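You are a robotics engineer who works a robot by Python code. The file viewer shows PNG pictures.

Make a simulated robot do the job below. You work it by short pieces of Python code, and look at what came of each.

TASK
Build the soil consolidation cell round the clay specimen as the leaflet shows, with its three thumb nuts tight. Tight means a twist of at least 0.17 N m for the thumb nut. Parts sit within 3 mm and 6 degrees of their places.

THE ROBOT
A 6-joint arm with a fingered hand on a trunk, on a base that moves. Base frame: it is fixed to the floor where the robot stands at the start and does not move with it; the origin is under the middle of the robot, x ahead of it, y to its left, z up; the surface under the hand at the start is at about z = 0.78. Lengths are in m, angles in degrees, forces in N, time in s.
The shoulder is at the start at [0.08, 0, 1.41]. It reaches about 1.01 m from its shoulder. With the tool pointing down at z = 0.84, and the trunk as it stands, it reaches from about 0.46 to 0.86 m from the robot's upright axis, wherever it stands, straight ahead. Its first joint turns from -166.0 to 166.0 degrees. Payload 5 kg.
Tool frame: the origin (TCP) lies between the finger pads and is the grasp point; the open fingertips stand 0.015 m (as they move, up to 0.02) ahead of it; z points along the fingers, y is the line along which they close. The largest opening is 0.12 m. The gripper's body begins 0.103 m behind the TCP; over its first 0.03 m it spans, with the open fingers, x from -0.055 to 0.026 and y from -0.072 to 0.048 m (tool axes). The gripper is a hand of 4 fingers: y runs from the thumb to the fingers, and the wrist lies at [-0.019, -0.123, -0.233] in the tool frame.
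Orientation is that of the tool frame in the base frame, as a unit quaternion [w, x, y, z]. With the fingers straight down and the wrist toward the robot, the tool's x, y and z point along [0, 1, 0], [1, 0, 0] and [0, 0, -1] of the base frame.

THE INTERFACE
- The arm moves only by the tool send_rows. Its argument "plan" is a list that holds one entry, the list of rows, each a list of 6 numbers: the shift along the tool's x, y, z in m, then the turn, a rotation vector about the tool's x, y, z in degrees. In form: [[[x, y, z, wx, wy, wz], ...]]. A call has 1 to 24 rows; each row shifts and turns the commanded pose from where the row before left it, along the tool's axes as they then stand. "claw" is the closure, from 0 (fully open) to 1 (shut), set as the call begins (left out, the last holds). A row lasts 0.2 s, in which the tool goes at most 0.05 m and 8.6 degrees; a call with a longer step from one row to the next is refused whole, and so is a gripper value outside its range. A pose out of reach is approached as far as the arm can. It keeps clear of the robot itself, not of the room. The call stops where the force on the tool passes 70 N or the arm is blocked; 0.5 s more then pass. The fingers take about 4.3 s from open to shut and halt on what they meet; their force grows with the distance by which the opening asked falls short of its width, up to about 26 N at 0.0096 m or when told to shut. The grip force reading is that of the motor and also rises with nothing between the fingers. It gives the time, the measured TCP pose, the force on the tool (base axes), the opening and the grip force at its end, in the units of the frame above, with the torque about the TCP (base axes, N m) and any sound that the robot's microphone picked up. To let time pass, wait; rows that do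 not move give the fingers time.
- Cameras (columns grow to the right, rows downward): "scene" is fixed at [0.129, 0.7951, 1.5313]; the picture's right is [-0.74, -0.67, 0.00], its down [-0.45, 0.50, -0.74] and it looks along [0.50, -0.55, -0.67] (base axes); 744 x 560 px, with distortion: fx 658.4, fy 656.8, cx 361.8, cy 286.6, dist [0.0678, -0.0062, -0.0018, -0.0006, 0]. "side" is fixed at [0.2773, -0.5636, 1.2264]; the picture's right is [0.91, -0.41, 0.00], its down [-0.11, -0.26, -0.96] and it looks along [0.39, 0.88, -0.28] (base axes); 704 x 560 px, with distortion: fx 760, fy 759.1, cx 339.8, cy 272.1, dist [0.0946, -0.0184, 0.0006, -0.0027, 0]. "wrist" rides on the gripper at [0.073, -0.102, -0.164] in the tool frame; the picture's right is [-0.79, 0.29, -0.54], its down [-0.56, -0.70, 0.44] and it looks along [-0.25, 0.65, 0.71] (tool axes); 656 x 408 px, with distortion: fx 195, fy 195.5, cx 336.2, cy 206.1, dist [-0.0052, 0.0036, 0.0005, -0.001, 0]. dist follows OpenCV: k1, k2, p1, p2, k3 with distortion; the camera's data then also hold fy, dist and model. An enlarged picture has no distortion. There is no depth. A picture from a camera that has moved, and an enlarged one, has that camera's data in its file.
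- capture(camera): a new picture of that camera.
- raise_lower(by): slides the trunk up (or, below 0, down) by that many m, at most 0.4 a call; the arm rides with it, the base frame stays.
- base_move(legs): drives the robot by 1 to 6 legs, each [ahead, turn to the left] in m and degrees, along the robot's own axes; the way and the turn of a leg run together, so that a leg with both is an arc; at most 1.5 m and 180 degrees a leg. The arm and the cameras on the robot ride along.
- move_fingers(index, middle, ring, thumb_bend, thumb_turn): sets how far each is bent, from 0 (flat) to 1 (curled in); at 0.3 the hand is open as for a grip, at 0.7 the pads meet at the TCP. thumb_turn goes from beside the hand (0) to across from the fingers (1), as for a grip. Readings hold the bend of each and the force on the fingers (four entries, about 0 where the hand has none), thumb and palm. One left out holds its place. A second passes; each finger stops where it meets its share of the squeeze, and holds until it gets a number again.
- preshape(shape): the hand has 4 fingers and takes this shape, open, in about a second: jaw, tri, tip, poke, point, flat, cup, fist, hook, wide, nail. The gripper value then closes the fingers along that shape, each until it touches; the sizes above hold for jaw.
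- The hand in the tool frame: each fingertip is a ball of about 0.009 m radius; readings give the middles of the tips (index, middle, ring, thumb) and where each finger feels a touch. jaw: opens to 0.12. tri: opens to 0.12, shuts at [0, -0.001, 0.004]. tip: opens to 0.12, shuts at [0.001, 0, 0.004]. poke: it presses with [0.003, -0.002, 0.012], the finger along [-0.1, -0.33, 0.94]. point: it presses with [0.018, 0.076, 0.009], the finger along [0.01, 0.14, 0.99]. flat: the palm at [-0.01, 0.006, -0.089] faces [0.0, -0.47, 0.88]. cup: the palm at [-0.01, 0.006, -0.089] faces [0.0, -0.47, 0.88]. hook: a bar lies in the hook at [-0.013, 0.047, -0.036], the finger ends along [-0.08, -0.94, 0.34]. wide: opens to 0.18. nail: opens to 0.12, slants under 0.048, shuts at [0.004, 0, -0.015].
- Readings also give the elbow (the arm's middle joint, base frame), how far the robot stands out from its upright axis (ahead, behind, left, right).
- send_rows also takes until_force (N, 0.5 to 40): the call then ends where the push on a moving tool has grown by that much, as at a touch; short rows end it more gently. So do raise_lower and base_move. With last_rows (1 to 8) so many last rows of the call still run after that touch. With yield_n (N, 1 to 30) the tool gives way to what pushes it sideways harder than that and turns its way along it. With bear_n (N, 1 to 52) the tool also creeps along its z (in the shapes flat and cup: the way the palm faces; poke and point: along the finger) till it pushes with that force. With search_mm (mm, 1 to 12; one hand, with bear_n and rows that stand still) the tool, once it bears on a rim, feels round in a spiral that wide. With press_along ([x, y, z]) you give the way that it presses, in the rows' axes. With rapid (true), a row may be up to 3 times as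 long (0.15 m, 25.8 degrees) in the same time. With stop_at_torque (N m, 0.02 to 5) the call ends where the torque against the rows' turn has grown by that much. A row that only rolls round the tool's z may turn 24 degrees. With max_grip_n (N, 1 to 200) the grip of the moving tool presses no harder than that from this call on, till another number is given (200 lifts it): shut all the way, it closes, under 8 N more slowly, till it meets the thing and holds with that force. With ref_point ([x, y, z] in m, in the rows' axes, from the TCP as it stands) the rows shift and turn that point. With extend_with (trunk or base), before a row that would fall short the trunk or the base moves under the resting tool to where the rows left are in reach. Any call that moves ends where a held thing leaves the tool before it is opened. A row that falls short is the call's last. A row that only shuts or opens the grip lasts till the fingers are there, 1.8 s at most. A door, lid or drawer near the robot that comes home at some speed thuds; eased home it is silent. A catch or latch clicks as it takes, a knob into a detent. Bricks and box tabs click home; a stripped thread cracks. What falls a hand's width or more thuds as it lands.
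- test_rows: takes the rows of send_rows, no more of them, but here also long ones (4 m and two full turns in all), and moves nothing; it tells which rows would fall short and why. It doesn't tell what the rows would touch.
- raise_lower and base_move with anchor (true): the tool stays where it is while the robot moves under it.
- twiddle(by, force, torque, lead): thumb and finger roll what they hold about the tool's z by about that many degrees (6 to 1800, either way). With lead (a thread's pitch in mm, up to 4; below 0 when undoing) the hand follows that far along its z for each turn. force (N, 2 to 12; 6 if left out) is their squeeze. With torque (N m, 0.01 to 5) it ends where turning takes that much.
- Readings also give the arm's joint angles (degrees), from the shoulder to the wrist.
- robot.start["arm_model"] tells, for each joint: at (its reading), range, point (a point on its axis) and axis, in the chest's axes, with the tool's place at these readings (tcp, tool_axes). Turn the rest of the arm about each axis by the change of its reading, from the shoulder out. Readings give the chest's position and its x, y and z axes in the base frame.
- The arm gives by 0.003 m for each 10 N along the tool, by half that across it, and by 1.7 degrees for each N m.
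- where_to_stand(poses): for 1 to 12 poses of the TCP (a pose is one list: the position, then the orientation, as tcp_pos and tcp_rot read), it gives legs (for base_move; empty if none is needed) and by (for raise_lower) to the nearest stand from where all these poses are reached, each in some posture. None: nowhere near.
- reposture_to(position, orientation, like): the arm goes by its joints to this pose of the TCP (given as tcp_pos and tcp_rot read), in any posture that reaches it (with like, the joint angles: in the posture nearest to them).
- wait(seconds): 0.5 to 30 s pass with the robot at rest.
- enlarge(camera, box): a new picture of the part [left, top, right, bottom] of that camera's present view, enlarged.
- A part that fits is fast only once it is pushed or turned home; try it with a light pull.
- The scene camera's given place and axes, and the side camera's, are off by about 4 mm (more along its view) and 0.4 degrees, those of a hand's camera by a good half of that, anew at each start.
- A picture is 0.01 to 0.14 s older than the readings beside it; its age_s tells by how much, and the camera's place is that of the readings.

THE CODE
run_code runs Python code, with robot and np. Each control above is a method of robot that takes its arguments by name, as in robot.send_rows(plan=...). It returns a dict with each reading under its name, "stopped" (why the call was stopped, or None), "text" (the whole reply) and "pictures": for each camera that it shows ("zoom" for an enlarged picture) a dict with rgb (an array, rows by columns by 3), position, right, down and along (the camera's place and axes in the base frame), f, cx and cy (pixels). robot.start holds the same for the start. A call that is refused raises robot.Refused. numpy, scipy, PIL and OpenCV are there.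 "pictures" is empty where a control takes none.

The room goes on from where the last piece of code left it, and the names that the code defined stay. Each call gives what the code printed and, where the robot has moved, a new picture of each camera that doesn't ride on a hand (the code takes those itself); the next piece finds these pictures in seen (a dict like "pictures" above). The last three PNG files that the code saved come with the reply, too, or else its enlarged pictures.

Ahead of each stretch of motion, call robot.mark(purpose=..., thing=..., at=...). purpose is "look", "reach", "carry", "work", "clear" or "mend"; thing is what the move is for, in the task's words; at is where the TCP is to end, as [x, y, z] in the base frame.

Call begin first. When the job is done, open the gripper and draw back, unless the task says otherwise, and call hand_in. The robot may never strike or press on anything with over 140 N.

Request:
begin()

```text
The code runs in /workdir/runs/start0.
clock: 0.0
tcp_pos: [0.7118, -0.0581, 1.0644]
tcp_rot: [0.0, 0.707, 0.708, 0.0]
wrist_force: [0.7, 0.5, -0.3]
ft_torque: [0.01, -0.01, -0.01]
opening: 0.1195
gripper_force: 0.0
shape: jaw
bend: [0.3, 0.3, 0.3, 0.3, 0.97]
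finger forces: [0.0, 0.0, 0.1, 0.0, 0.0, 0.1]
fingertips: [[0.0076, 0.068, 0.0044], [-0.0143, 0.0693, 0.0051], [-0.0356, 0.0691, -0.0001], [-0.0002, -0.069, 0.0024]]
joint angles: [8.6, 31.8, 0.0, 103.2, 5.2, -98.3, -6.2]
elbow: [0.3242, -0.039, 1.0848]
trunk travel left (down, up): [-0.69, 0.15]
robot x, y, heading: [-0.0024, 0.0034, 0.1]
stands out: [0.804, 0.296, 0.338, 0.338]
chest position: [0.0012, 0.0007, 1.4102]
chest axes: [[1.0, 0.0, -0.0001], [0.0, 1.0, 0.0], [0.0001, 0.0, 1.0]]
at 0 s; pictures: scene, side
```

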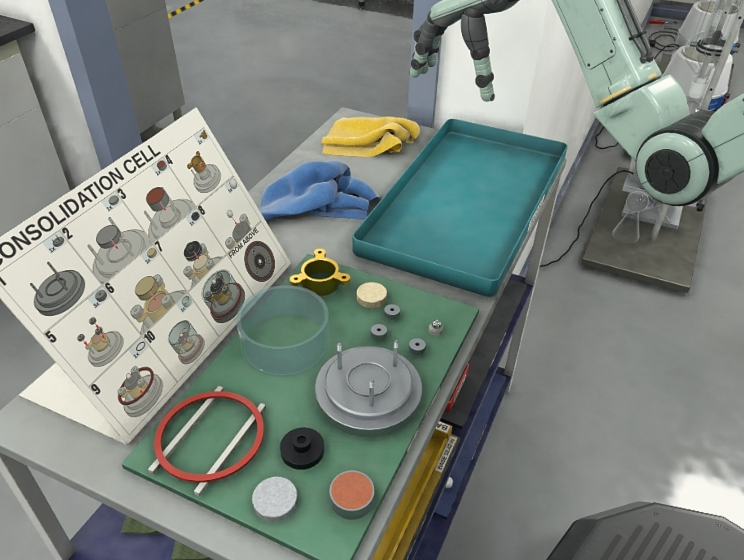

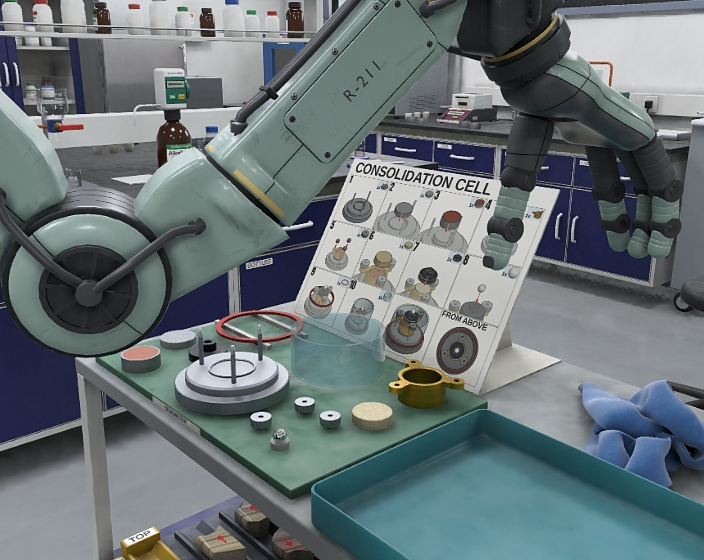

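```python
print(robot.start.keys())
print(robot.start['arm_model'])
from PIL import Image
def save(p,name):
    Image.fromarray(p['rgb']).save(name)
r=robot.enlarge(camera='scene',box=[0,100,300,450]); save(r['pictures']['zoom'],'a.png'); print(r['text'], r['pictures']['zoom']['rgb'].shape)
r=robot.enlarge(camera='side',box=[290,150,570,400]); save(r['pictures']['zoom'],'b.png')
r=robot.capture(camera='wrist'); save(r['pictures']['wrist'],'c.png')
print({k:v for k,v in r['pictures']['wrist'].items() if k!='rgb'})
```

```text
dict_keys(['stopped', 'text', 'clock', 'tcp_pos', 'tcp_rot', 'wrist_force', 'ft_torque', 'opening', 'gripper_force', 'shape', 'bend', 'finger forces', 'fingertips', 'joint angles', 'elbow', 'trunk travel left (down, up)', 'robot x, y, heading', 'stands out', 'chest position', 'chest axes', 'pictures', 'arm_model'])
{'at': [8.63, 31.84, 0.0, 103.23, 5.23, -98.34, -6.15], 'range': [[-164.0, 164.0], [-66.0, 124.0], [0.0, 0.0], [2.0, 147.0], [-164.0, 164.0], [-115.0, 115.0], [-172.0, 172.0]], 'point': [[0.0799, 0.0, 0.1051], [0.0799, 0.0, 0.0001], [0.1436, -0.0096, -0.1037], [0.3247, -0.0371, -0.3253], [0.4278, -0.0528, -0.2757], [0.5891, -0.0773, -0.112], [0.6313, -0.0773, -0.1679]], 'axis': [[0.0001, 0.0, -1.0], [-0.1501, -0.9887, 0.0], [0.0, 0.0, 0.0], [-0.1501, -0.9887, 0.0], [0.6982, -0.106, 0.708], [-0.0857, -0.9942, -0.0643], [0.6019, -0.0002, -0.7986]], 'slides': [False, False, False, False, False, False, False], 'tcp': [0.7121, -0.0579, -0.345], 'tool_axes': [[0.0001, 1.0, -0.0002], [1.0, -0.0001, 0.0001], [0.0001, -0.0002, -1.0]]}
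1.62 times; it has an f, cx and cy of its own (564, 744, 3)
{'position': array([0.611 , 0.0145, 1.2301]), 'right': array([ 0.2872, -0.7889,  0.5433]), 'down': array([-0.7008, -0.5597, -0.4422]), 'along': array([ 0.653 , -0.2538, -0.7136]), 'f': 195.0, 'cx': 336.2, 'cy': 206.1, 'fy': 195.5, 'dist': array([-0.0052,  0.0036,  0.0005, -0.001 ,  0.    ]), 'model': 'radial', 'age_s': 0.031}
at 0 s; pictures: a.png, b.png, c.png
```

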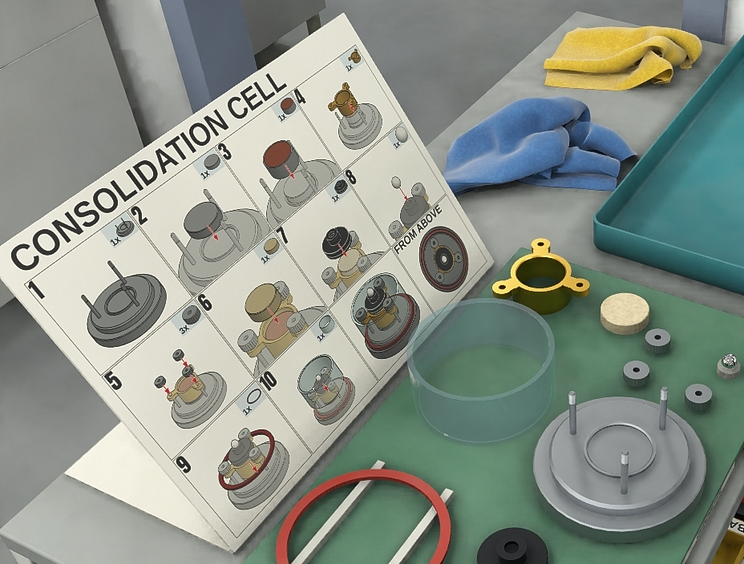

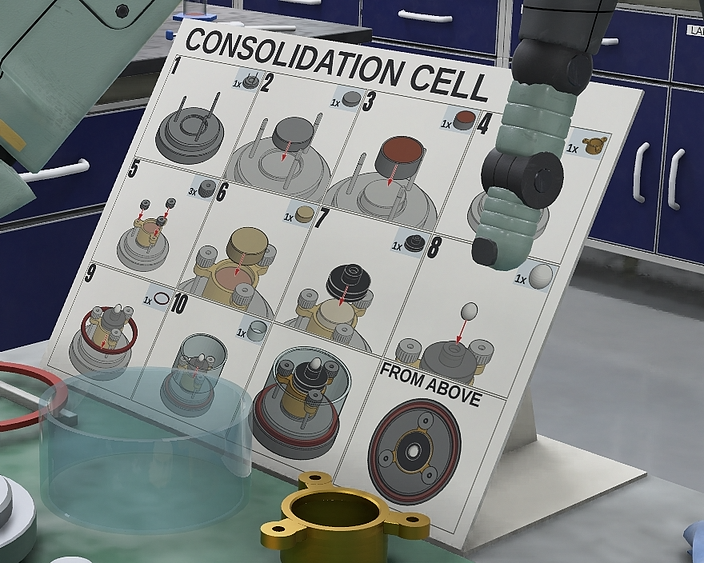

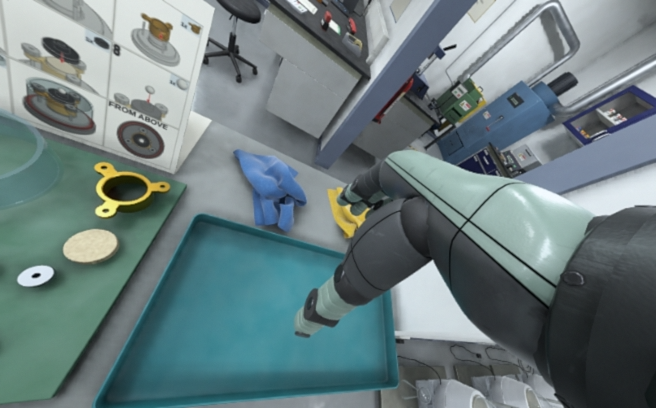

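```python
def zoom(cam,box,name):
    r=robot.enlarge(camera=cam,box=box); p=r['pictures']['zoom']; save(p,name); return p
zoom('side',[335,170,455,265],'a.png')
zoom('side',[315,225,435,320],'b.png')
zoom('side',[400,255,520,380],'c.png');
```

```text
at 0 s; pictures: a.png, b.png, c.png
```

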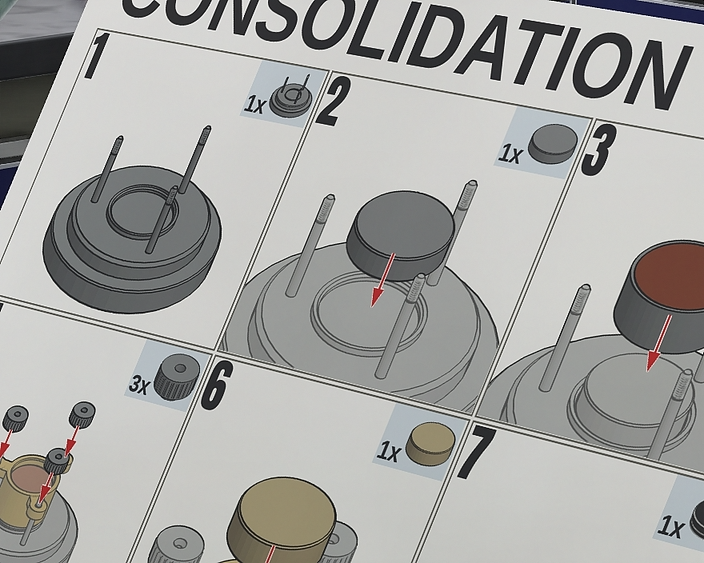

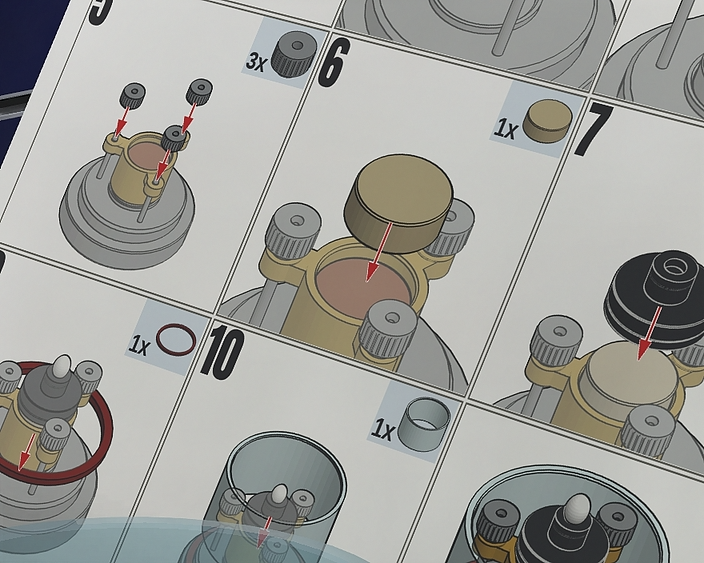

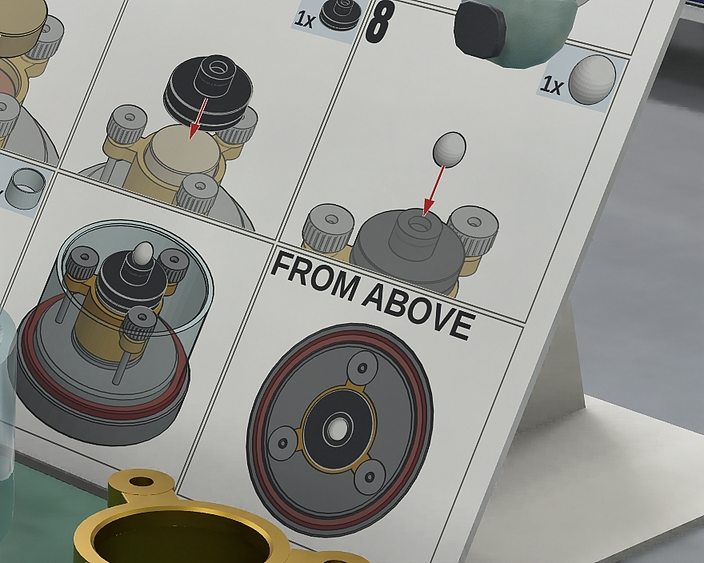

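```python
zoom('scene',[125,125,265,240],'a.png')
zoom('scene',[165,215,295,330],'b.png')
zoom('scene',[80,305,220,425],'c.png');
```

```text
at 0 s; pictures: a.png, b.png, c.png
```

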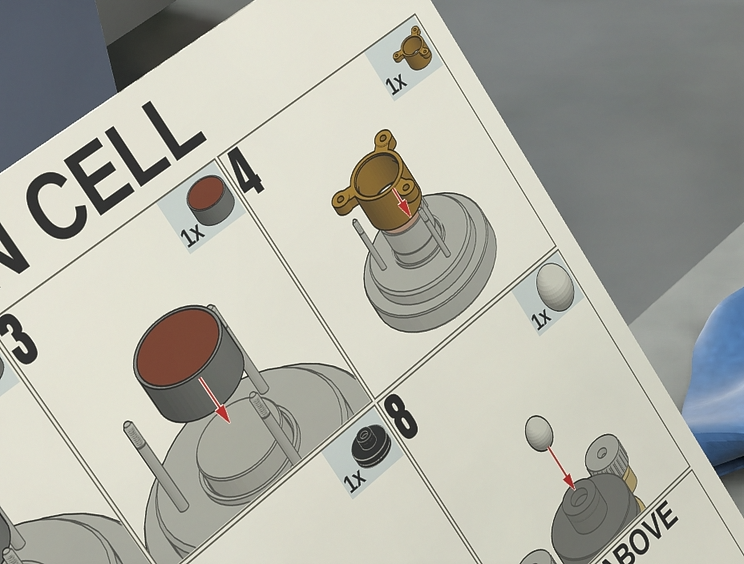

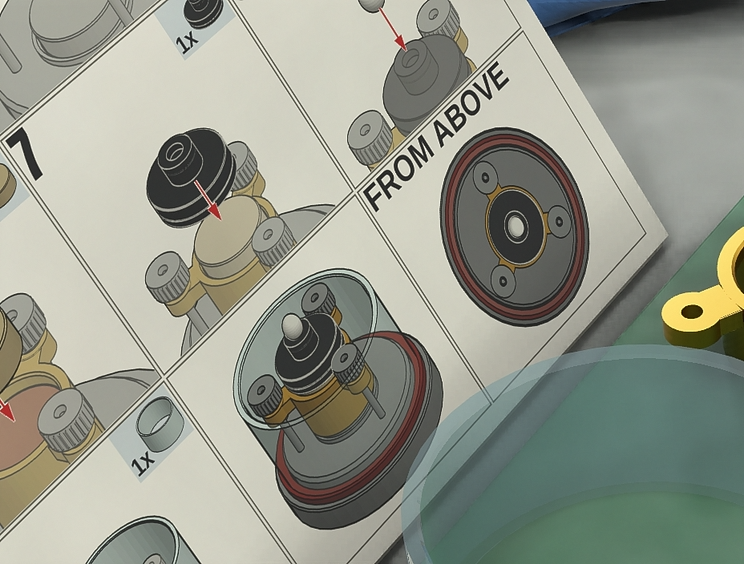

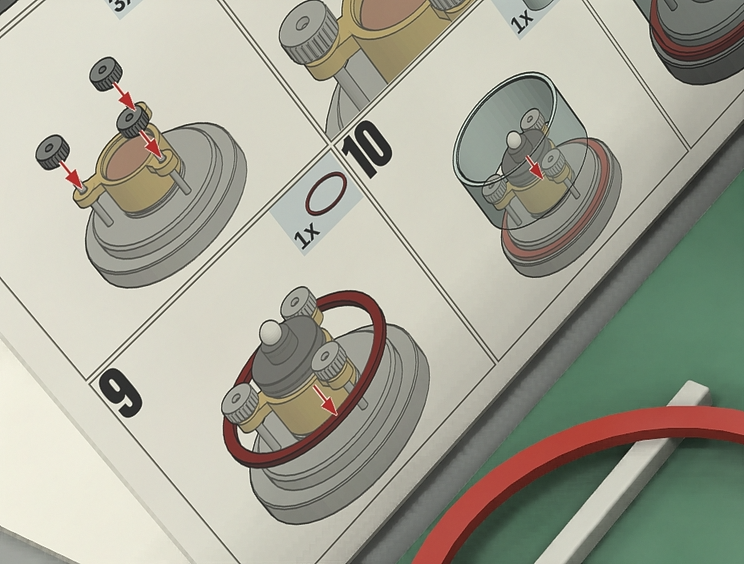

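```python
zoom('scene',[300,325,440,440],'a.png')
zoom('scene',[280,240,450,365],'b.png')
zoom('scene',[235,415,385,530],'c.png');
```

```text
at 0 s; pictures: a.png, b.png, c.png
```

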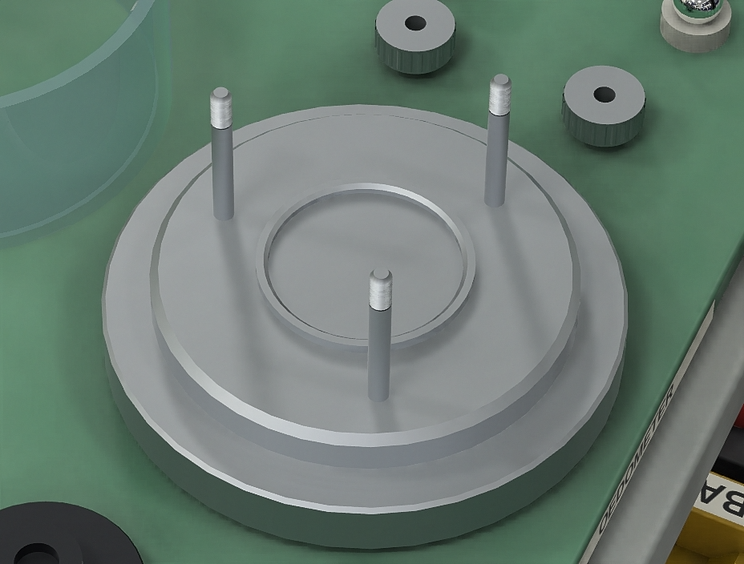

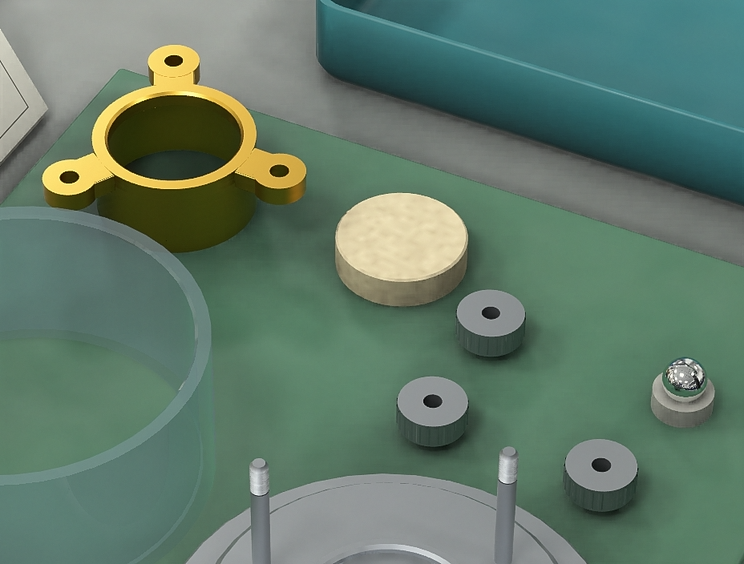

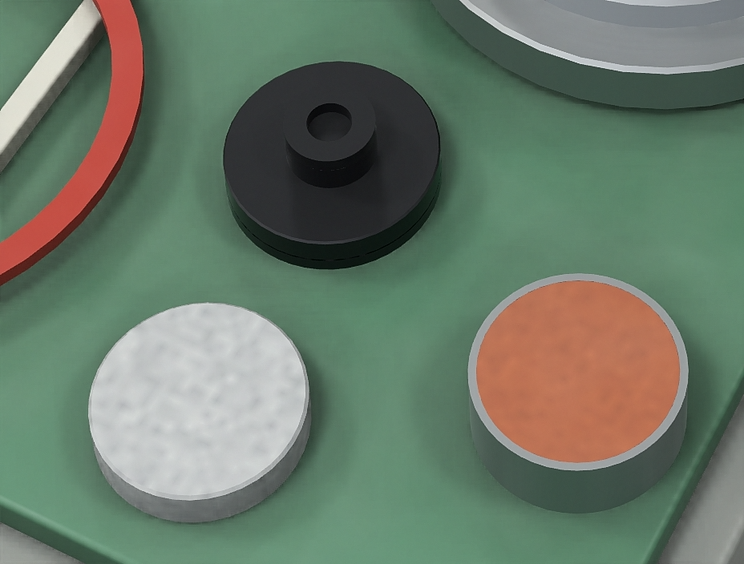

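```python
zoom('side',[170,315,300,420],'a.png')
zoom('side',[235,365,355,460],'b.png')
zoom('side',[345,340,475,445],'c.png');
```

```text
at 0 s; pictures: a.png, b.png, c.png
```

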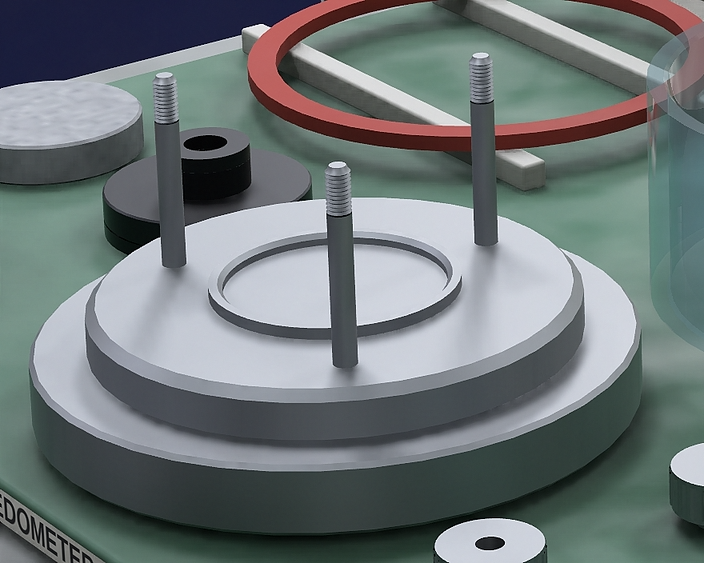

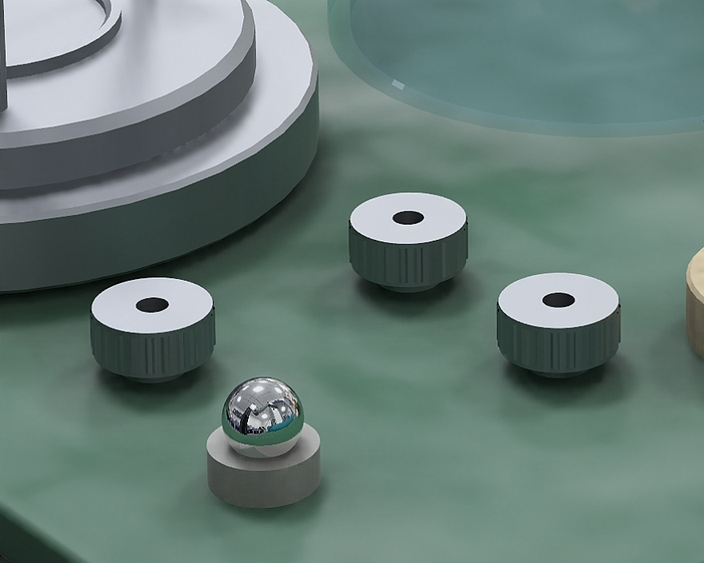

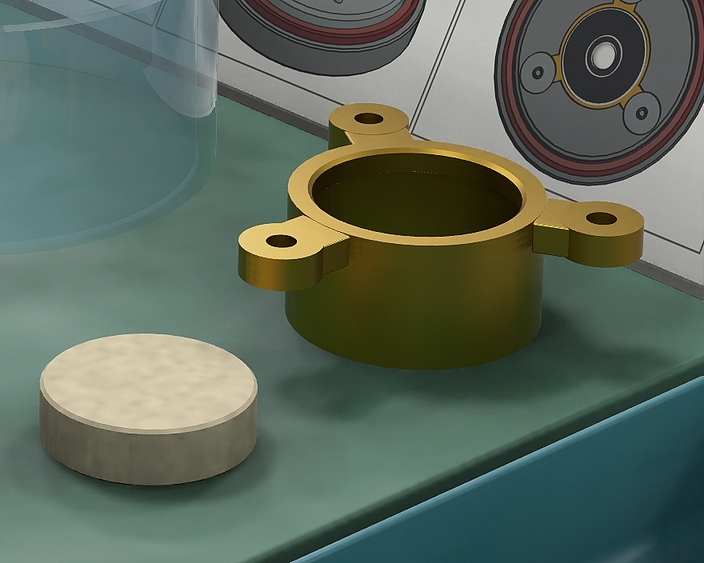

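```python
import cv2, pickle
from scipy.spatial.transform import Rotation as Rot
from scipy.optimize import least_squares
np.set_printoptions(precision=4,suppress=True,linewidth=150)
Z={}
def zz(key,cam,box):
    r=robot.enlarge(camera=cam,box=box); p=r['pictures']['zoom']; p['cam']=cam; Z[key]=p; return p
zz('sc_base','scene',[300,325,440,440]);zz('sc_nuts','scene',[280,240,450,365]);zz('sc_disc','scene',[235,415,385,530])
zz('sd_base','side',[170,315,300,420]);zz('sd_nuts','side',[235,365,355,460]);zz('sd_col','side',[345,340,475,445])
save(zz('sd_disc','side',[110,300,230,395]),'a.png')
save(zz('sd_ring','side',[205,285,325,375]),'b.png')
save(zz('sd_wall','side',[275,295,405,400]),'c.png')
zz('sc_ring','scene',[135,375,285,500]);zz('sc_wall','scene',[215,275,350,380])
for k,p in Z.items(): print(k,{a:b for a,b in p.items() if a!='rgb'})
for k,p in robot.start['pictures'].items(): print(k,{a:b for a,b in p.items() if a!='rgb'})
```

```text
sc_base {'position': array([0.129 , 0.7951, 1.5313]), 'right': array([-0.7434, -0.6688,  0.    ]), 'down': array([-0.4466,  0.4965, -0.7443]), 'along': array([ 0.4978, -0.5534, -0.6678]), 'f': 3233.4, 'cx': 331.7, 'cy': -188.9, 'age_s': 0.093, 'cam': 'scene'}
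sc_nuts {'position': array([0.129 , 0.7951, 1.5313]), 'right': array([-0.7434, -0.6688,  0.    ]), 'down': array([-0.4466,  0.4965, -0.7443]), 'along': array([ 0.4978, -0.5534, -0.6678]), 'f': 2885.6, 'cx': 357.9, 'cy': 212.3, 'age_s': 0.093, 'cam': 'scene'}
sc_disc {'position': array([0.129 , 0.7951, 1.5313]), 'right': array([-0.7434, -0.6688,  0.    ]), 'down': array([-0.4466,  0.4965, -0.7443]), 'along': array([ 0.4978, -0.5534, -0.6678]), 'f': 3258.7, 'cx': 626.8, 'cy': -634.7, 'age_s': 0.093, 'cam': 'scene'}
sd_base {'position': array([ 0.2773, -0.5636,  1.2264]), 'right': array([ 0.9129, -0.4083,  0.    ]), 'down': array([-0.1149, -0.2569, -0.9596]), 'along': array([ 0.3918,  0.876 , -0.2814]), 'f': 4085.3, 'cx': 911.6, 'cy': -229.5, 'age_s': 0.051, 'cam': 'side'}
sd_nuts {'position': array([ 0.2773, -0.5636,  1.2264]), 'right': array([ 0.9129, -0.4083,  0.    ]), 'down': array([-0.1149, -0.2569, -0.9596]), 'along': array([ 0.3918,  0.876 , -0.2814]), 'f': 4477.8, 'cx': 614.3, 'cy': -542.2, 'age_s': 0.051, 'cam': 'side'}
sd_col {'position': array([ 0.2773, -0.5636,  1.2264]), 'right': array([ 0.9129, -0.4083,  0.    ]), 'down': array([-0.1149, -0.2569, -0.9596]), 'along': array([ 0.3918,  0.876 , -0.2814]), 'f': 4098.0, 'cx': -26.0, 'cy': -365.5, 'age_s': 0.051, 'cam': 'side'}
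sd_disc {'position': array([ 0.2773, -0.5636,  1.2264]), 'right': array([ 0.9129, -0.4083,  0.    ]), 'down': array([-0.1149, -0.2569, -0.9596]), 'along': array([ 0.3918,  0.876 , -0.2814]), 'f': 4518.8, 'cx': 1352.0, 'cy': -164.3, 'age_s': 0.051, 'cam': 'side'}
sd_ring {'position': array([ 0.2773, -0.5636,  1.2264]), 'right': array([ 0.9129, -0.4083,  0.    ]), 'down': array([-0.1149, -0.2569, -0.9596]), 'along': array([ 0.3918,  0.876 , -0.2814]), 'f': 4477.8, 'cx': 790.5, 'cy': -59.2, 'age_s': 0.051, 'cam': 'side'}
sd_wall {'position': array([ 0.2773, -0.5636,  1.2264]), 'right': array([ 0.9129, -0.4083,  0.    ]), 'down': array([-0.1149, -0.2569, -0.9596]), 'along': array([ 0.3918,  0.876 , -0.2814]), 'f': 4085.3, 'cx': 350.6, 'cy': -123.1, 'age_s': 0.051, 'cam': 'side'}
sc_ring {'position': array([0.129 , 0.7951, 1.5313]), 'right': array([-0.7434, -0.6688,  0.    ]), 'down': array([-0.4466,  0.4965, -0.7443]), 'along': array([ 0.4978, -0.5534, -0.6678]), 'f': 2982.9, 'cx': 1053.7, 'cy': -398.8, 'age_s': 0.093, 'cam': 'scene'}
sc_wall {'position': array([0.129 , 0.7951, 1.5313]), 'right': array([-0.7434, -0.6688,  0.    ]), 'down': array([-0.4466,  0.4965, -0.7443]), 'along': array([ 0.4978, -0.5534, -0.6678]), 'f': 3532.6, 'cx': 795.8, 'cy': 62.1, 'age_s': 0.093, 'cam': 'scene'}
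scene {'position': array([0.129 , 0.7951, 1.5313]), 'right': array([-0.7434, -0.6688,  0.    ]), 'down': array([-0.4466,  0.4965, -0.7443]), 'along': array([ 0.4978, -0.5534, -0.6678]), 'f': 658.4, 'cx': 361.8, 'cy': 286.6, 'fy': 656.8, 'dist': array([ 0.0678, -0.0062, -0.0018, -0.0006,  0.    ]), 'model': 'radial', 'age_s': 0.093}
wrist {'position': array([0.611 , 0.0145, 1.2301]), 'right': array([ 0.2872, -0.7889,  0.5433]), 'down': array([-0.7008, -0.5597, -0.4422]), 'along': array([ 0.653 , -0.2538, -0.7136]), 'f': 195.0, 'cx': 336.2, 'cy': 206.1, 'fy': 195.5, 'dist': array([-0.0052,  0.0036,  0.0005, -0.001 ,  0.    ]), 'model': 'radial', 'age_s': 0.031}
side {'position': array([ 0.2773, -0.5636,  1.2264]), 'right': array([ 0.9129, -0.4083,  0.    ]), 'down': array([-0.1149, -0.2569, -0.9596]), 'along': array([ 0.3918,  0.876 , -0.2814]), 'f': 760.0, 'cx': 339.8, 'cy': 272.1, 'fy': 759.1, 'dist': array([ 0.0946, -0.0184,  0.0006, -0.0027,  0.    ]), 'model': 'radial', 'age_s': 0.051}
at 0 s; pictures: a.png, b.png, c.png
```

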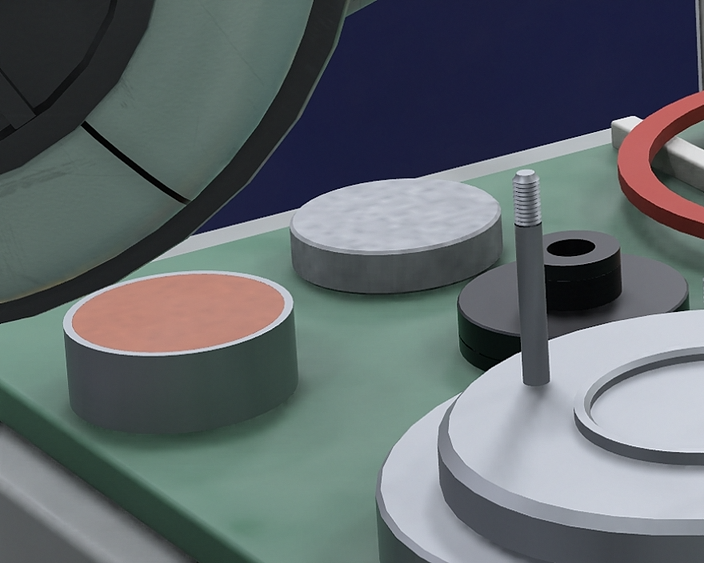

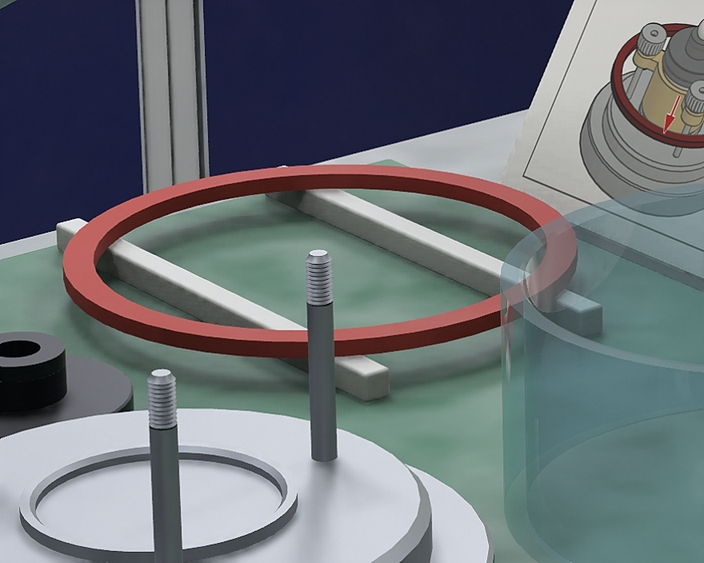

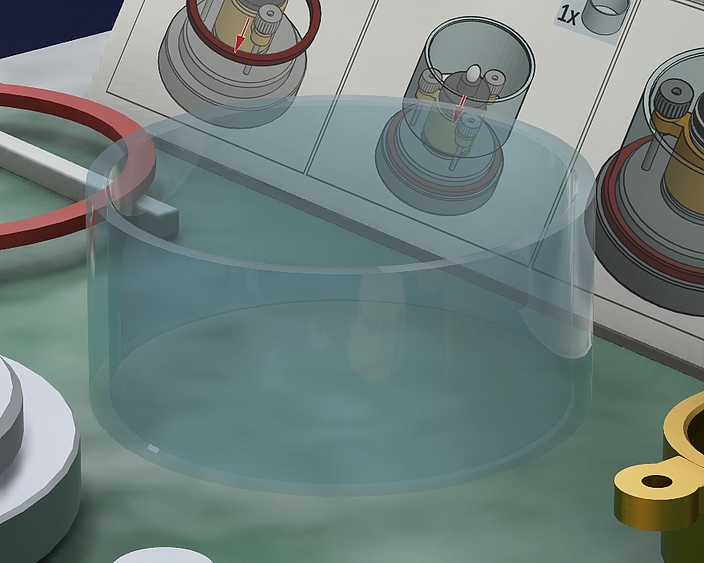

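```python
save(Z['sc_ring'],'a.png');save(Z['sc_wall'],'b.png'); save(zz('wr0','wrist',[0,140,200,300]),'c.png');print({a:b for a,b in Z['wr0'].items() if a!='rgb'})
```

```text
{'position': array([0.611 , 0.0145, 1.2301]), 'right': array([ 0.2872, -0.7889,  0.5433]), 'down': array([-0.7008, -0.5597, -0.4422]), 'along': array([ 0.653 , -0.2538, -0.7136]), 'f': 502.9, 'cx': 855.4, 'cy': 170.2, 'age_s': 0.031, 'cam': 'wrist'}
at 0 s; pictures: a.png, b.png, c.png
```

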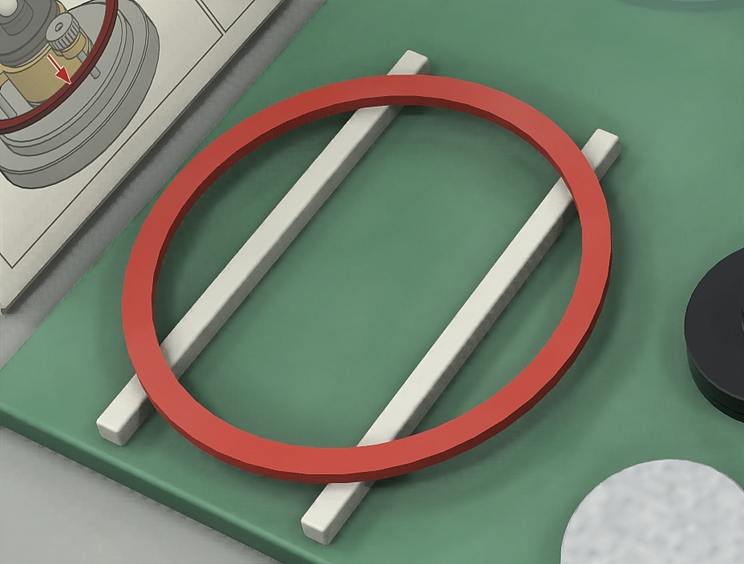

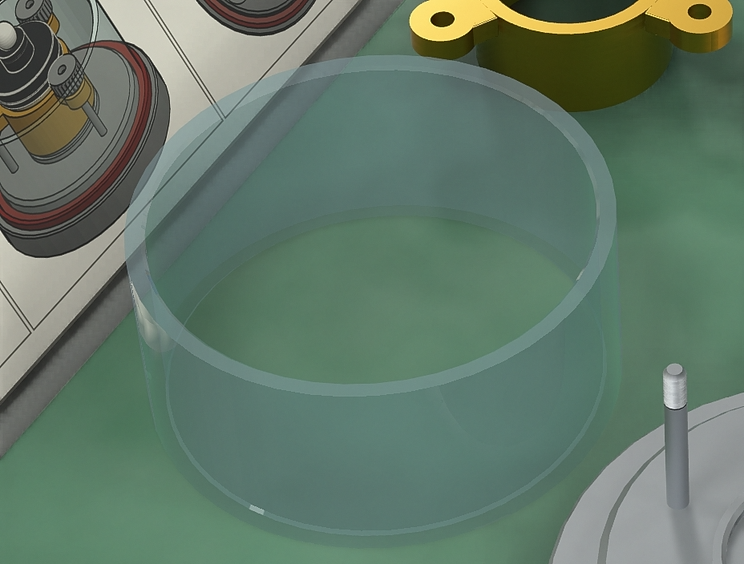

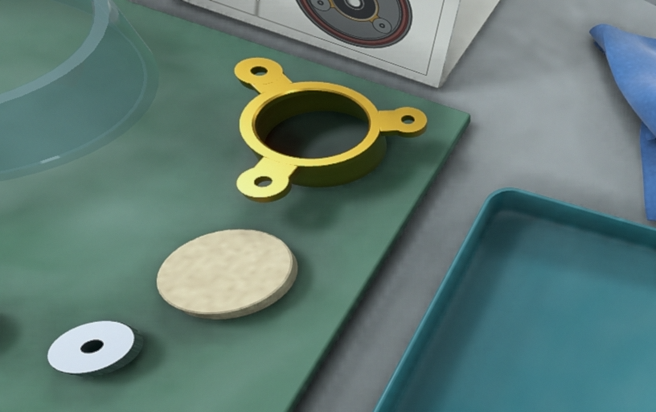

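```python
CORR={'scene':np.zeros(6),'side':np.zeros(6),'wrist':np.zeros(6)}
def camRT(p,corr=None):
    R=np.array([p['right'],p['down'],p['along']]).T
    u,s,vt=np.linalg.svd(R);R=u@vt
    c=(corr or CORR)[p['cam']]
    return R@Rot.from_rotvec(c[3:]).as_matrix(), np.array(p['position'])+R@c[:3]
def proj(p,X,corr=None):
    R,t=camRT(p,corr); Y=(np.atleast_2d(X)-t)@R
    x=Y[:,0]/Y[:,2];y=Y[:,1]/Y[:,2]
    if 'dist' in p:
        k1,k2,p1,p2,k3=p['dist'];r2=x*x+y*y;g=1+k1*r2+k2*r2**2+k3*r2**3
        x,y=x*g+2*p1*x*y+p2*(r2+2*x*x), y*g+p1*(r2+2*y*y)+2*p2*x*y
    return np.stack([p['f']*x+p['cx'],p.get('fy',p['f'])*y+p['cy']],1)
def ray(p,uv,corr=None):
    R,t=camRT(p,corr)
    uv=np.atleast_2d(np.array(uv,float))
    if 'dist' in p:
        K=np.array([[p['f'],0,p['cx']],[0,p['fy'],p['cy']],[0,0,1]])
        n=cv2.undistortPoints(uv[:,None,:],K,np.array(p['dist']))[:,0,:]
    else: n=(uv-[p['cx'],p['cy']])/p['f']
    d=np.c_[n,np.ones(len(n))]@R.T
    return t,d/np.linalg.norm(d,axis=1)[:,None]
def onz(p,uv,z,corr=None):
    t,d=ray(p,uv,corr); return (t+d*((z-t[2])/d[:,2])[:,None]).squeeze()
def tri(obs,corr=None):
    A=np.zeros((3,3));b=np.zeros(3);L=[]
    for k,uv in obs:
        t,d=ray(Z[k],uv,corr);d=d[0];M=np.eye(3)-np.outer(d,d);A+=M;b+=M@t;L.append((M,t))
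    X=np.linalg.solve(A,b)
    return X,[round(1000*np.linalg.norm(M@(X-t)),2) for M,t in L]
OBS={'A':[('sc_base',(220.5,92)),('sd_base',(481,56))],
'B':[('sc_base',(500,79)),('sd_base',(338,165))],
'C':[('sc_base',(380.5,273)),('sd_base',(164,75))],
'A0':[('sc_base',(224,213)),('sd_base',(486,241))],
'B0':[('sc_base',(495,200)),('sd_base',(345,362))],
'C0':[('sc_base',(378.5,394)),('sd_base',(174.5,263))],
'N1':[('sc_nuts',(491,313)),('sd_nuts',(558.5,300)),('wr0',(92,346.5))],
'N2':[('sc_nuts',(432.5,401)),('sd_nuts',(408,217.5))],
'N3':[('sc_nuts',(601.5,465)),('sd_nuts',(152,305))],
'ball':[('sc_nuts',(684.5,379)),('sd_nuts',(263,417))],
'H1':[('sc_nuts',(173.5,61)),('sd_col',(601,218.5)),('wr0',(408,119.5))],
'H2':[('sc_nuts',(68.5,177.5)),('sd_col',(368.5,118.5)),('wr0',(259.5,71))],
'H3':[('sc_nuts',(279,170.5)),('sd_col',(281,241)),('wr0',(263,181.5))],
'tan':[('sc_nuts',(401.5,236)),('sd_col',(148.5,381))],
'grey':[('sc_disc',(199,400)),('sd_disc',(395.5,215))],
'clay':[('sc_disc',(578,371.5)),('sd_disc',(178.5,312))],
'cap':[('sc_disc',(329,122)),('sd_disc',(571,247))],
}
for k,o in OBS.items(): print(k,*tri(o[:2]),*(tri(o) if len(o)>2 else []))
```

```text
A [0.5687 0.3545 0.8702] [np.float64(1.95), np.float64(1.95)]
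B [0.5146 0.2982 0.8702] [np.float64(2.64), np.float64(2.64)]
C [0.4927 0.3737 0.8702] [np.float64(2.35), np.float64(2.35)]
A0 [0.5684 0.3553 0.8201] [np.float64(2.19), np.float64(2.19)]
B0 [0.5141 0.2988 0.8202] [np.float64(2.94), np.float64(2.94)]
C0 [0.4926 0.3743 0.8198] [np.float64(2.65), np.float64(2.65)]
N1 [0.603  0.198  0.8024] [np.float64(2.88), np.float64(2.88)] [0.6032 0.2003 0.8031] [np.float64(3.71), np.float64(2.96), np.float64(2.53)]
N2 [0.5893 0.2463 0.8023] [np.float64(2.62), np.float64(2.62)]
N3 [0.5264 0.2305 0.8021] [np.float64(3.12), np.float64(3.12)]
ball [0.531  0.1774 0.8017] [np.float64(3.45), np.float64(3.45)]
H1 [0.774  0.1876 0.8209] [np.float64(1.79), np.float64(1.79)] [0.7747 0.1899 0.8218] [np.float64(3.43), np.float64(1.84), np.float64(3.41)]
H2 [0.7541 0.2632 0.8207] [np.float64(1.47), np.float64(1.47)] [0.7544 0.2654 0.8218] [np.float64(2.82), np.float64(1.95), np.float64(3.11)]
H3 [0.6989 0.2074 0.8208] [np.float64(2.03), np.float64(2.03)] [0.6993 0.2098 0.8217] [np.float64(3.31), np.float64(2.25), np.float64(3.05)]
tan [0.6547 0.1884 0.8022] [np.float64(2.66), np.float64(2.66)]
grey [0.4984 0.5454 0.799 ] [np.float64(1.78), np.float64(1.78)]
clay [0.4309 0.4801 0.8073] [np.float64(2.46), np.float64(2.46)]
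cap [0.5265 0.4721 0.8118] [np.float64(1.82), np.float64(1.82)]
at 0 s; pictures: none, as the robot has not moved
```

```python
def bundle(OBS,extra=None,known={}):
    keys=list(OBS); X0=np.array([tri(OBS[k])[0] for k in keys])
    def unpack(x):
        return {'scene':x[:6],'side':x[6:12],'wrist':x[12:18]},dict(zip(keys,x[18:].reshape(-1,3)))
    def res(x):
        c,P=unpack(x);r=[]
        for k in keys:
            for z,uv in OBS[k]: r+=list((proj(Z[z],P[k],c)[0]-uv)/0.8)
        for n,s in (('scene',1),('side',1),('wrist',.55)):
            r+=list(c[n][:3]/(np.array([.0025,.0025,.004])*s))+list(c[n][3:]/(np.radians(.25)*s))
        for g in (['A','B','C'],['N1','N2','N3'],['H1','H2','H3'],['A0','B0','C0']):
            r+=[(P[g[0]][2]-P[g[1]][2])/2e-4,(P[g[0]][2]-P[g[2]][2])/2e-4]
        for a in 'ABC': r+=list((P[a]-P[a+'0'])[:2]/3e-4)
        if extra: r+=list(extra(c,P))
        return np.array(r)
    s=least_squares(res,np.r_[CORR['scene'],CORR['side'],CORR['wrist'],X0.ravel()],x_scale=1e-3)
    c,P=unpack(s.x);print('cost',s.cost,len(s.fun));return c,P
c,P=bundle(OBS)
for k in c: print(k,c[k][:3]*1000,np.degrees(c[k][3:]))
CORR.update(c)
for k in P: print(k,P[k],tri(OBS[k])[1])
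for g in (['A','B','C'],['H1','H2','H3']):
    m=np.mean([P[k] for k in g],0);print(m,[(round(np.linalg.norm(P[k]-m),4),round(np.degrees(np.arctan2(*(P[k]-m)[1::-1])),1)) for k in g])
```

```text
cost 7.234347141601278 108
scene [-0.6978  0.5678  3.9812] [ 0.2246 -0.2579 -0.3824]
side [-2.3563 -1.433  -4.4564] [ 0.164   0.0334 -0.0293]
wrist [ 0.002  -0.3433  0.9865] [0.0209 0.012  0.0224]
A [0.5693 0.358  0.8746] [np.float64(0.05), np.float64(0.05)]
B [0.5155 0.3017 0.8745] [np.float64(0.01), np.float64(0.01)]
C [0.4933 0.3766 0.8747] [np.float64(0.07), np.float64(0.07)]
A0 [0.5692 0.3581 0.8245] [np.float64(0.01), np.float64(0.01)]
B0 [0.5153 0.3017 0.8244] [np.float64(0.12), np.float64(0.12)]
C0 [0.4933 0.3766 0.8245] [np.float64(0.07), np.float64(0.07)]
N1 [0.605  0.2016 0.8061] [np.float64(0.05), np.float64(0.08), np.float64(0.07)]
N2 [0.5909 0.2497 0.8061] [np.float64(0.05), np.float64(0.05)]
N3 [0.528  0.2335 0.8061] [np.float64(0.03), np.float64(0.03)]
ball [0.533  0.1806 0.8054] [np.float64(0.06), np.float64(0.06)]
H1 [0.7767 0.1919 0.8241] [np.float64(0.11), np.float64(0.05), np.float64(0.14)]
H2 [0.7561 0.2673 0.8242] [np.float64(0.08), np.float64(0.1), np.float64(0.09)]
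H3 [0.7011 0.2116 0.8242] [np.float64(0.11), np.float64(0.09), np.float64(0.09)]
tan [0.657  0.1922 0.8057] [np.float64(0.1), np.float64(0.1)]
grey [0.498  0.5464 0.8043] [np.float64(0.04), np.float64(0.04)]
clay [0.431  0.4812 0.8125] [np.float64(0.0), np.float64(0.0)]
cap [0.5265 0.4739 0.8168] [np.float64(0.08), np.float64(0.08)]
[0.526  0.3454 0.8746] [(np.float64(0.0451), np.float64(16.2)), (np.float64(0.045), np.float64(-103.5)), (np.float64(0.0452), np.float64(136.4))]
[0.7446 0.2236 0.8241] [(np.float64(0.0451), np.float64(-44.7)), (np.float64(0.0452), np.float64(75.3)), (np.float64(0.0451), np.float64(-164.6))]
at 0 s; pictures: none, as the robot has not moved
```

```python
from scipy.ndimage import map_coordinates, gaussian_filter
def circ(c,r,th=None):
    if th is None: th=np.linspace(0,2*np.pi,180,endpoint=False)
    return np.array(c)+r*np.c_[np.cos(th),np.sin(th),0*th]
def overlay(p,circles=(),pts=(),name='a.png',s=1.5):
    im=cv2.resize(np.ascontiguousarray(p['rgb']),None,fx=s,fy=s,interpolation=cv2.INTER_CUBIC)
    cols=[(255,0,0),(0,0,255),(255,0,255),(255,255,0),(0,255,255),(0,255,0)]
    for i,(c,r) in enumerate(circles):
        for u in (proj(p,circ(c,r,np.linspace(0,2*np.pi,int(40+r*2000),endpoint=False)))+.5)*s-.5:
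            if abs(u).max()<1e4: cv2.circle(im,tuple(np.round(u*16).astype(int)),14,cols[i%6],-1,cv2.LINE_AA,4)
    for X in pts:
        u=(proj(p,X)[0]+.5)*s-.5
        if abs(u).max()<1e4: cv2.drawMarker(im,tuple(np.round(u).astype(int)),(255,0,0),cv2.MARKER_CROSS,10,1)
    Image.fromarray(im).save(name)
def edges(p,c,r,w=5,arc=None,n=120):
    R,t=camRT(p); a0=np.arctan2(t[1]-c[1],t[0]-c[0])
    th=np.linspace(0,2*np.pi,n,endpoint=False) if arc is None else a0+np.radians(np.linspace(arc[0],arc[1],n))
    u=proj(p,circ(c,r,th));tg=proj(p,circ(c,r,th+.01))-u;tg/=np.linalg.norm(tg,axis=1)[:,None];nn=np.c_[tg[:,1],-tg[:,0]]
    if 'g' not in p: p['g']=np.stack([gaussian_filter(p['rgb'][...,i].astype(float),.8) for i in range(3)],-1)
    s=np.arange(-w,w+.01,.25);q=u[:,None]+s[None,:,None]*nn[:,None]
    v=np.stack([map_coordinates(p['g'][...,i],[q[...,1],q[...,0]],order=1) for i in range(3)],-1)
    g=np.linalg.norm(v[:,4:]-v[:,:-4],axis=2);j=g.argmax(1)
    e=q[np.arange(len(u)),j+2];H,W=p['rgb'].shape[:2]
    ok=(g.max(1)>2.5)&(j>0)&(j<g.shape[1]-1)&(u[:,0]>w+2)&(u[:,0]<W-w-3)&(u[:,1]>w+2)&(u[:,1]<H-w-3)
    return e[ok]
def cres(p,e,c,r,corr=None):
    X=np.atleast_2d(onz(p,e,c[2],corr));d=X-c;th=np.arctan2(d[:,1],d[:,0])
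    u=proj(p,circ(c,r,th),corr);tg=proj(p,circ(c,r,th+.01),corr)-u;tg/=np.linalg.norm(tg,axis=1)[:,None]
    return (e-u)[:,0]*tg[:,1]-(e-u)[:,1]*tg[:,0]
def fitc(ps,c,r,free='xyzr',ws=(6,3,2),arc=None,v=True):
    ps=[Z[p] if isinstance(p,str) else p for p in ps]
    x=np.r_[c,r].astype(float);idx=['xyzr'.index(a) for a in free]
    for w in ws:
        E=[edges(p,x[:3],x[3],w,arc) for p in ps]
        def res(y):
            z=x.copy();z[idx]=y
            return np.concatenate([cres(p,e,z[:3],z[3]) for p,e in zip(ps,E) if len(e)])
        s=least_squares(res,x[idx],loss='cauchy',f_scale=.5,x_scale=1e-3);x[idx]=s.x
    if v: print(x,'n',len(s.fun),'med',np.median(abs(s.fun)).round(2),'inl',(abs(s.fun)<.7).mean().round(2))
    return x
F={}
for k,ps,c,r in [('tan',['sc_nuts','sd_col'],P['tan'],.0245),('grey',['sc_disc','sd_disc'],P['grey'],.0275),('clay',['sc_disc','sd_disc'],P['clay'],.025),('clayO',['sc_disc','sd_disc'],P['clay'],.027),
 ('captop',['sc_disc','sd_disc'],P['cap'],.012),('caphole',['sc_disc','sd_disc'],P['cap'],.006),('capdisc',['sc_disc','sd_disc'],P['cap']-[0,0,.012],.029),
 ('N1',['sc_nuts','sd_nuts'],P['N1'],.012),('N2',['sc_nuts','sd_nuts'],P['N2'],.012),('N3',['sc_nuts','sd_nuts'],P['N3'],.012),
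 ('colO',['sc_nuts','sd_col'],[.7446,.2236,.8241],.031),('colI',['sc_nuts','sd_col'],[.7446,.2236,.823],.0255),
 ('lipO',['sc_base','sd_base'],[.526,.3454,.8275],.0315),('plat',['sc_base','sd_base'],[.526,.3454,.8245],.059),('step',['sc_base','sd_base'],[.526,.3454,.812],.0745)]:
    print(k,end=' ');F[k]=fitc(ps,c,r)
print(tri([('sc_ring',(367,271)),('sd_ring',(319,252))]),tri([('sc_wall',(371,219)),('sd_wall',(341,181))]))
```

```text
tan [0.6569 0.1922 0.8053 0.0248] n 232 med 0.27 inl 0.84
grey [0.4984 0.5462 0.8041 0.027 ] n 188 med 0.28 inl 0.77
clay [0.4312 0.4812 0.8135 0.0249] n 165 med 0.25 inl 0.9
clayO [0.4315 0.4809 0.8127 0.027 ] n 207 med 0.25 inl 0.81
captop [0.5265 0.4739 0.8167 0.0119] n 153 med 0.28 inl 0.9
caphole [0.5266 0.4739 0.8168 0.0059] n 239 med 0.26 inl 0.78
capdisc [0.5266 0.474  0.8045 0.0285] n 177 med 0.27 inl 0.85
N1 [0.6051 0.2017 0.8061 0.0124] n 240 med 0.24 inl 0.97
N2 [0.5909 0.2497 0.8062 0.0124] n 240 med 0.26 inl 0.91
N3 [0.5281 0.2336 0.8061 0.0124] n 240 med 0.26 inl 0.89
colO [0.7446 0.2235 0.8243 0.0311] n 215 med 0.28 inl 0.84
colI [0.7446 0.2236 0.8234 0.0252] n 222 med 0.27 inl 0.76
lipO [0.5261 0.3455 0.8274 0.031 ] n 153 med 0.26 inl 0.86
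plat [0.5261 0.3454 0.8245 0.0586] n 218 med 0.47 inl 0.67
step [0.5261 0.3454 0.811  0.0749] n 174 med 0.3 inl 0.78
(array([0.6288, 0.544 , 0.8037]), [np.float64(0.14), np.float64(0.14)]) (array([0.685 , 0.3584, 0.8519]), [np.float64(0.04), np.float64(0.04)])
at 0 s; pictures: none, as the robot has not moved
```

```python
for k,uvs in [('ringO',[(123,300),(611,240),(400,75)]),('ringI',[(153,295),(583,240),(330,447)])]:
    print(k,np.linalg.norm(onz(Z['sc_ring'],uvs,.805)[:,:2]-[.6295,.544],axis=1))
for k,uvs in [('wallO',[(126,235),(616,210),(380,56),(355,396)]),('wallI',[(145,235),(598,210),(380,70),(355,383)])]:
    print(k,np.linalg.norm(onz(Z['sc_wall'],uvs,.853)[:,:2]-[.6855,.3584],axis=1))
for k,ps,c,r in [('ringO',['sc_ring','sd_ring'],[.6298,.543,.8055],.070),('ringI',['sc_ring','sd_ring'],[.6298,.543,.8055],.0615),('wallO',['sc_wall','sd_wall'],[.686,.3575,.8535],.066),('wallI',['sc_wall','sd_wall'],[.686,.3575,.8535],.061)]:
    print(k,end=' ');F[k]=fitc(ps,c,r)
for k,ps,r in [('tan',['sd_col'],.0249),('grey',['sd_disc'],.0272),('clayO',['sd_disc'],.027),('capdisc',['sc_disc'],.0285),('colO',['sd_col'],.031),('step',['sd_base'],.075),('wallO',['sd_wall'],.066)]:
    print(k,'bottom',end=' ');fitc(ps,np.r_[F[k][:2],.7935],r,free='z',arc=(-60,60),ws=(8,3))
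B=np.array([.5261,.3454,0])
cs=[(B+[0,0,z],r) for z,r in [(.7932,.075),(.811,.075),(.8125,.0735),(.8125,.0606),(.8225,.0606),(.8245,.0586),(.8275,.031),(.8275,.029),(.8245,.0278)]]
overlay(Z['sd_base'],cs,name='a.png');overlay(Z['sc_base'],cs,name='b.png')
overlay(Z['sd_nuts'],[(np.r_[F[n][:2],z],r) for n in ['N1','N2','N3'] for z,r in [(.8061,.0124),(.8061,.0033),(.7965,.0124),(.7932,.007)]],name='c.png')
```

```text
ringO [0.0686 0.0714 0.0712]
ringI [0.0602 0.0632 0.06  ]
wallO [0.066  0.0676 0.0658 0.0674]
wallI [0.0609 0.0626 0.0597 0.0628]
ringO [0.6295 0.5425 0.8055 0.0701] n 211 med 0.4 inl 0.69
ringI [0.6295 0.5424 0.8055 0.0618] n 215 med 0.43 inl 0.77
wallO [0.685  0.3583 0.8527 0.067 ] n 230 med 0.45 inl 0.72
wallI [0.6848 0.3584 0.8519 0.0615] n 213 med 0.3 inl 0.75
tan bottom [0.6569 0.1922 0.7929 0.0249] n 120 med 0.25 inl 0.98
grey bottom [0.4984 0.5462 0.7936 0.0272] n 114 med 0.29 inl 0.71
clayO bottom [0.4315 0.4809 0.7926 0.027 ] n 110 med 0.5 inl 0.72
capdisc bottom [0.5266 0.474  0.7931 0.0285] n 120 med 0.24 inl 1.0
colO bottom [0.7446 0.2235 0.7921 0.031 ] n 120 med 0.24 inl 1.0
step bottom [0.5261 0.3454 0.7954 0.075 ] n 120 med 0.28 inl 0.72
wallO bottom [0.685  0.3583 0.7919 0.066 ] n 119 med 0.27 inl 0.81
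at 0 s; pictures: a.png, b.png, c.png
```

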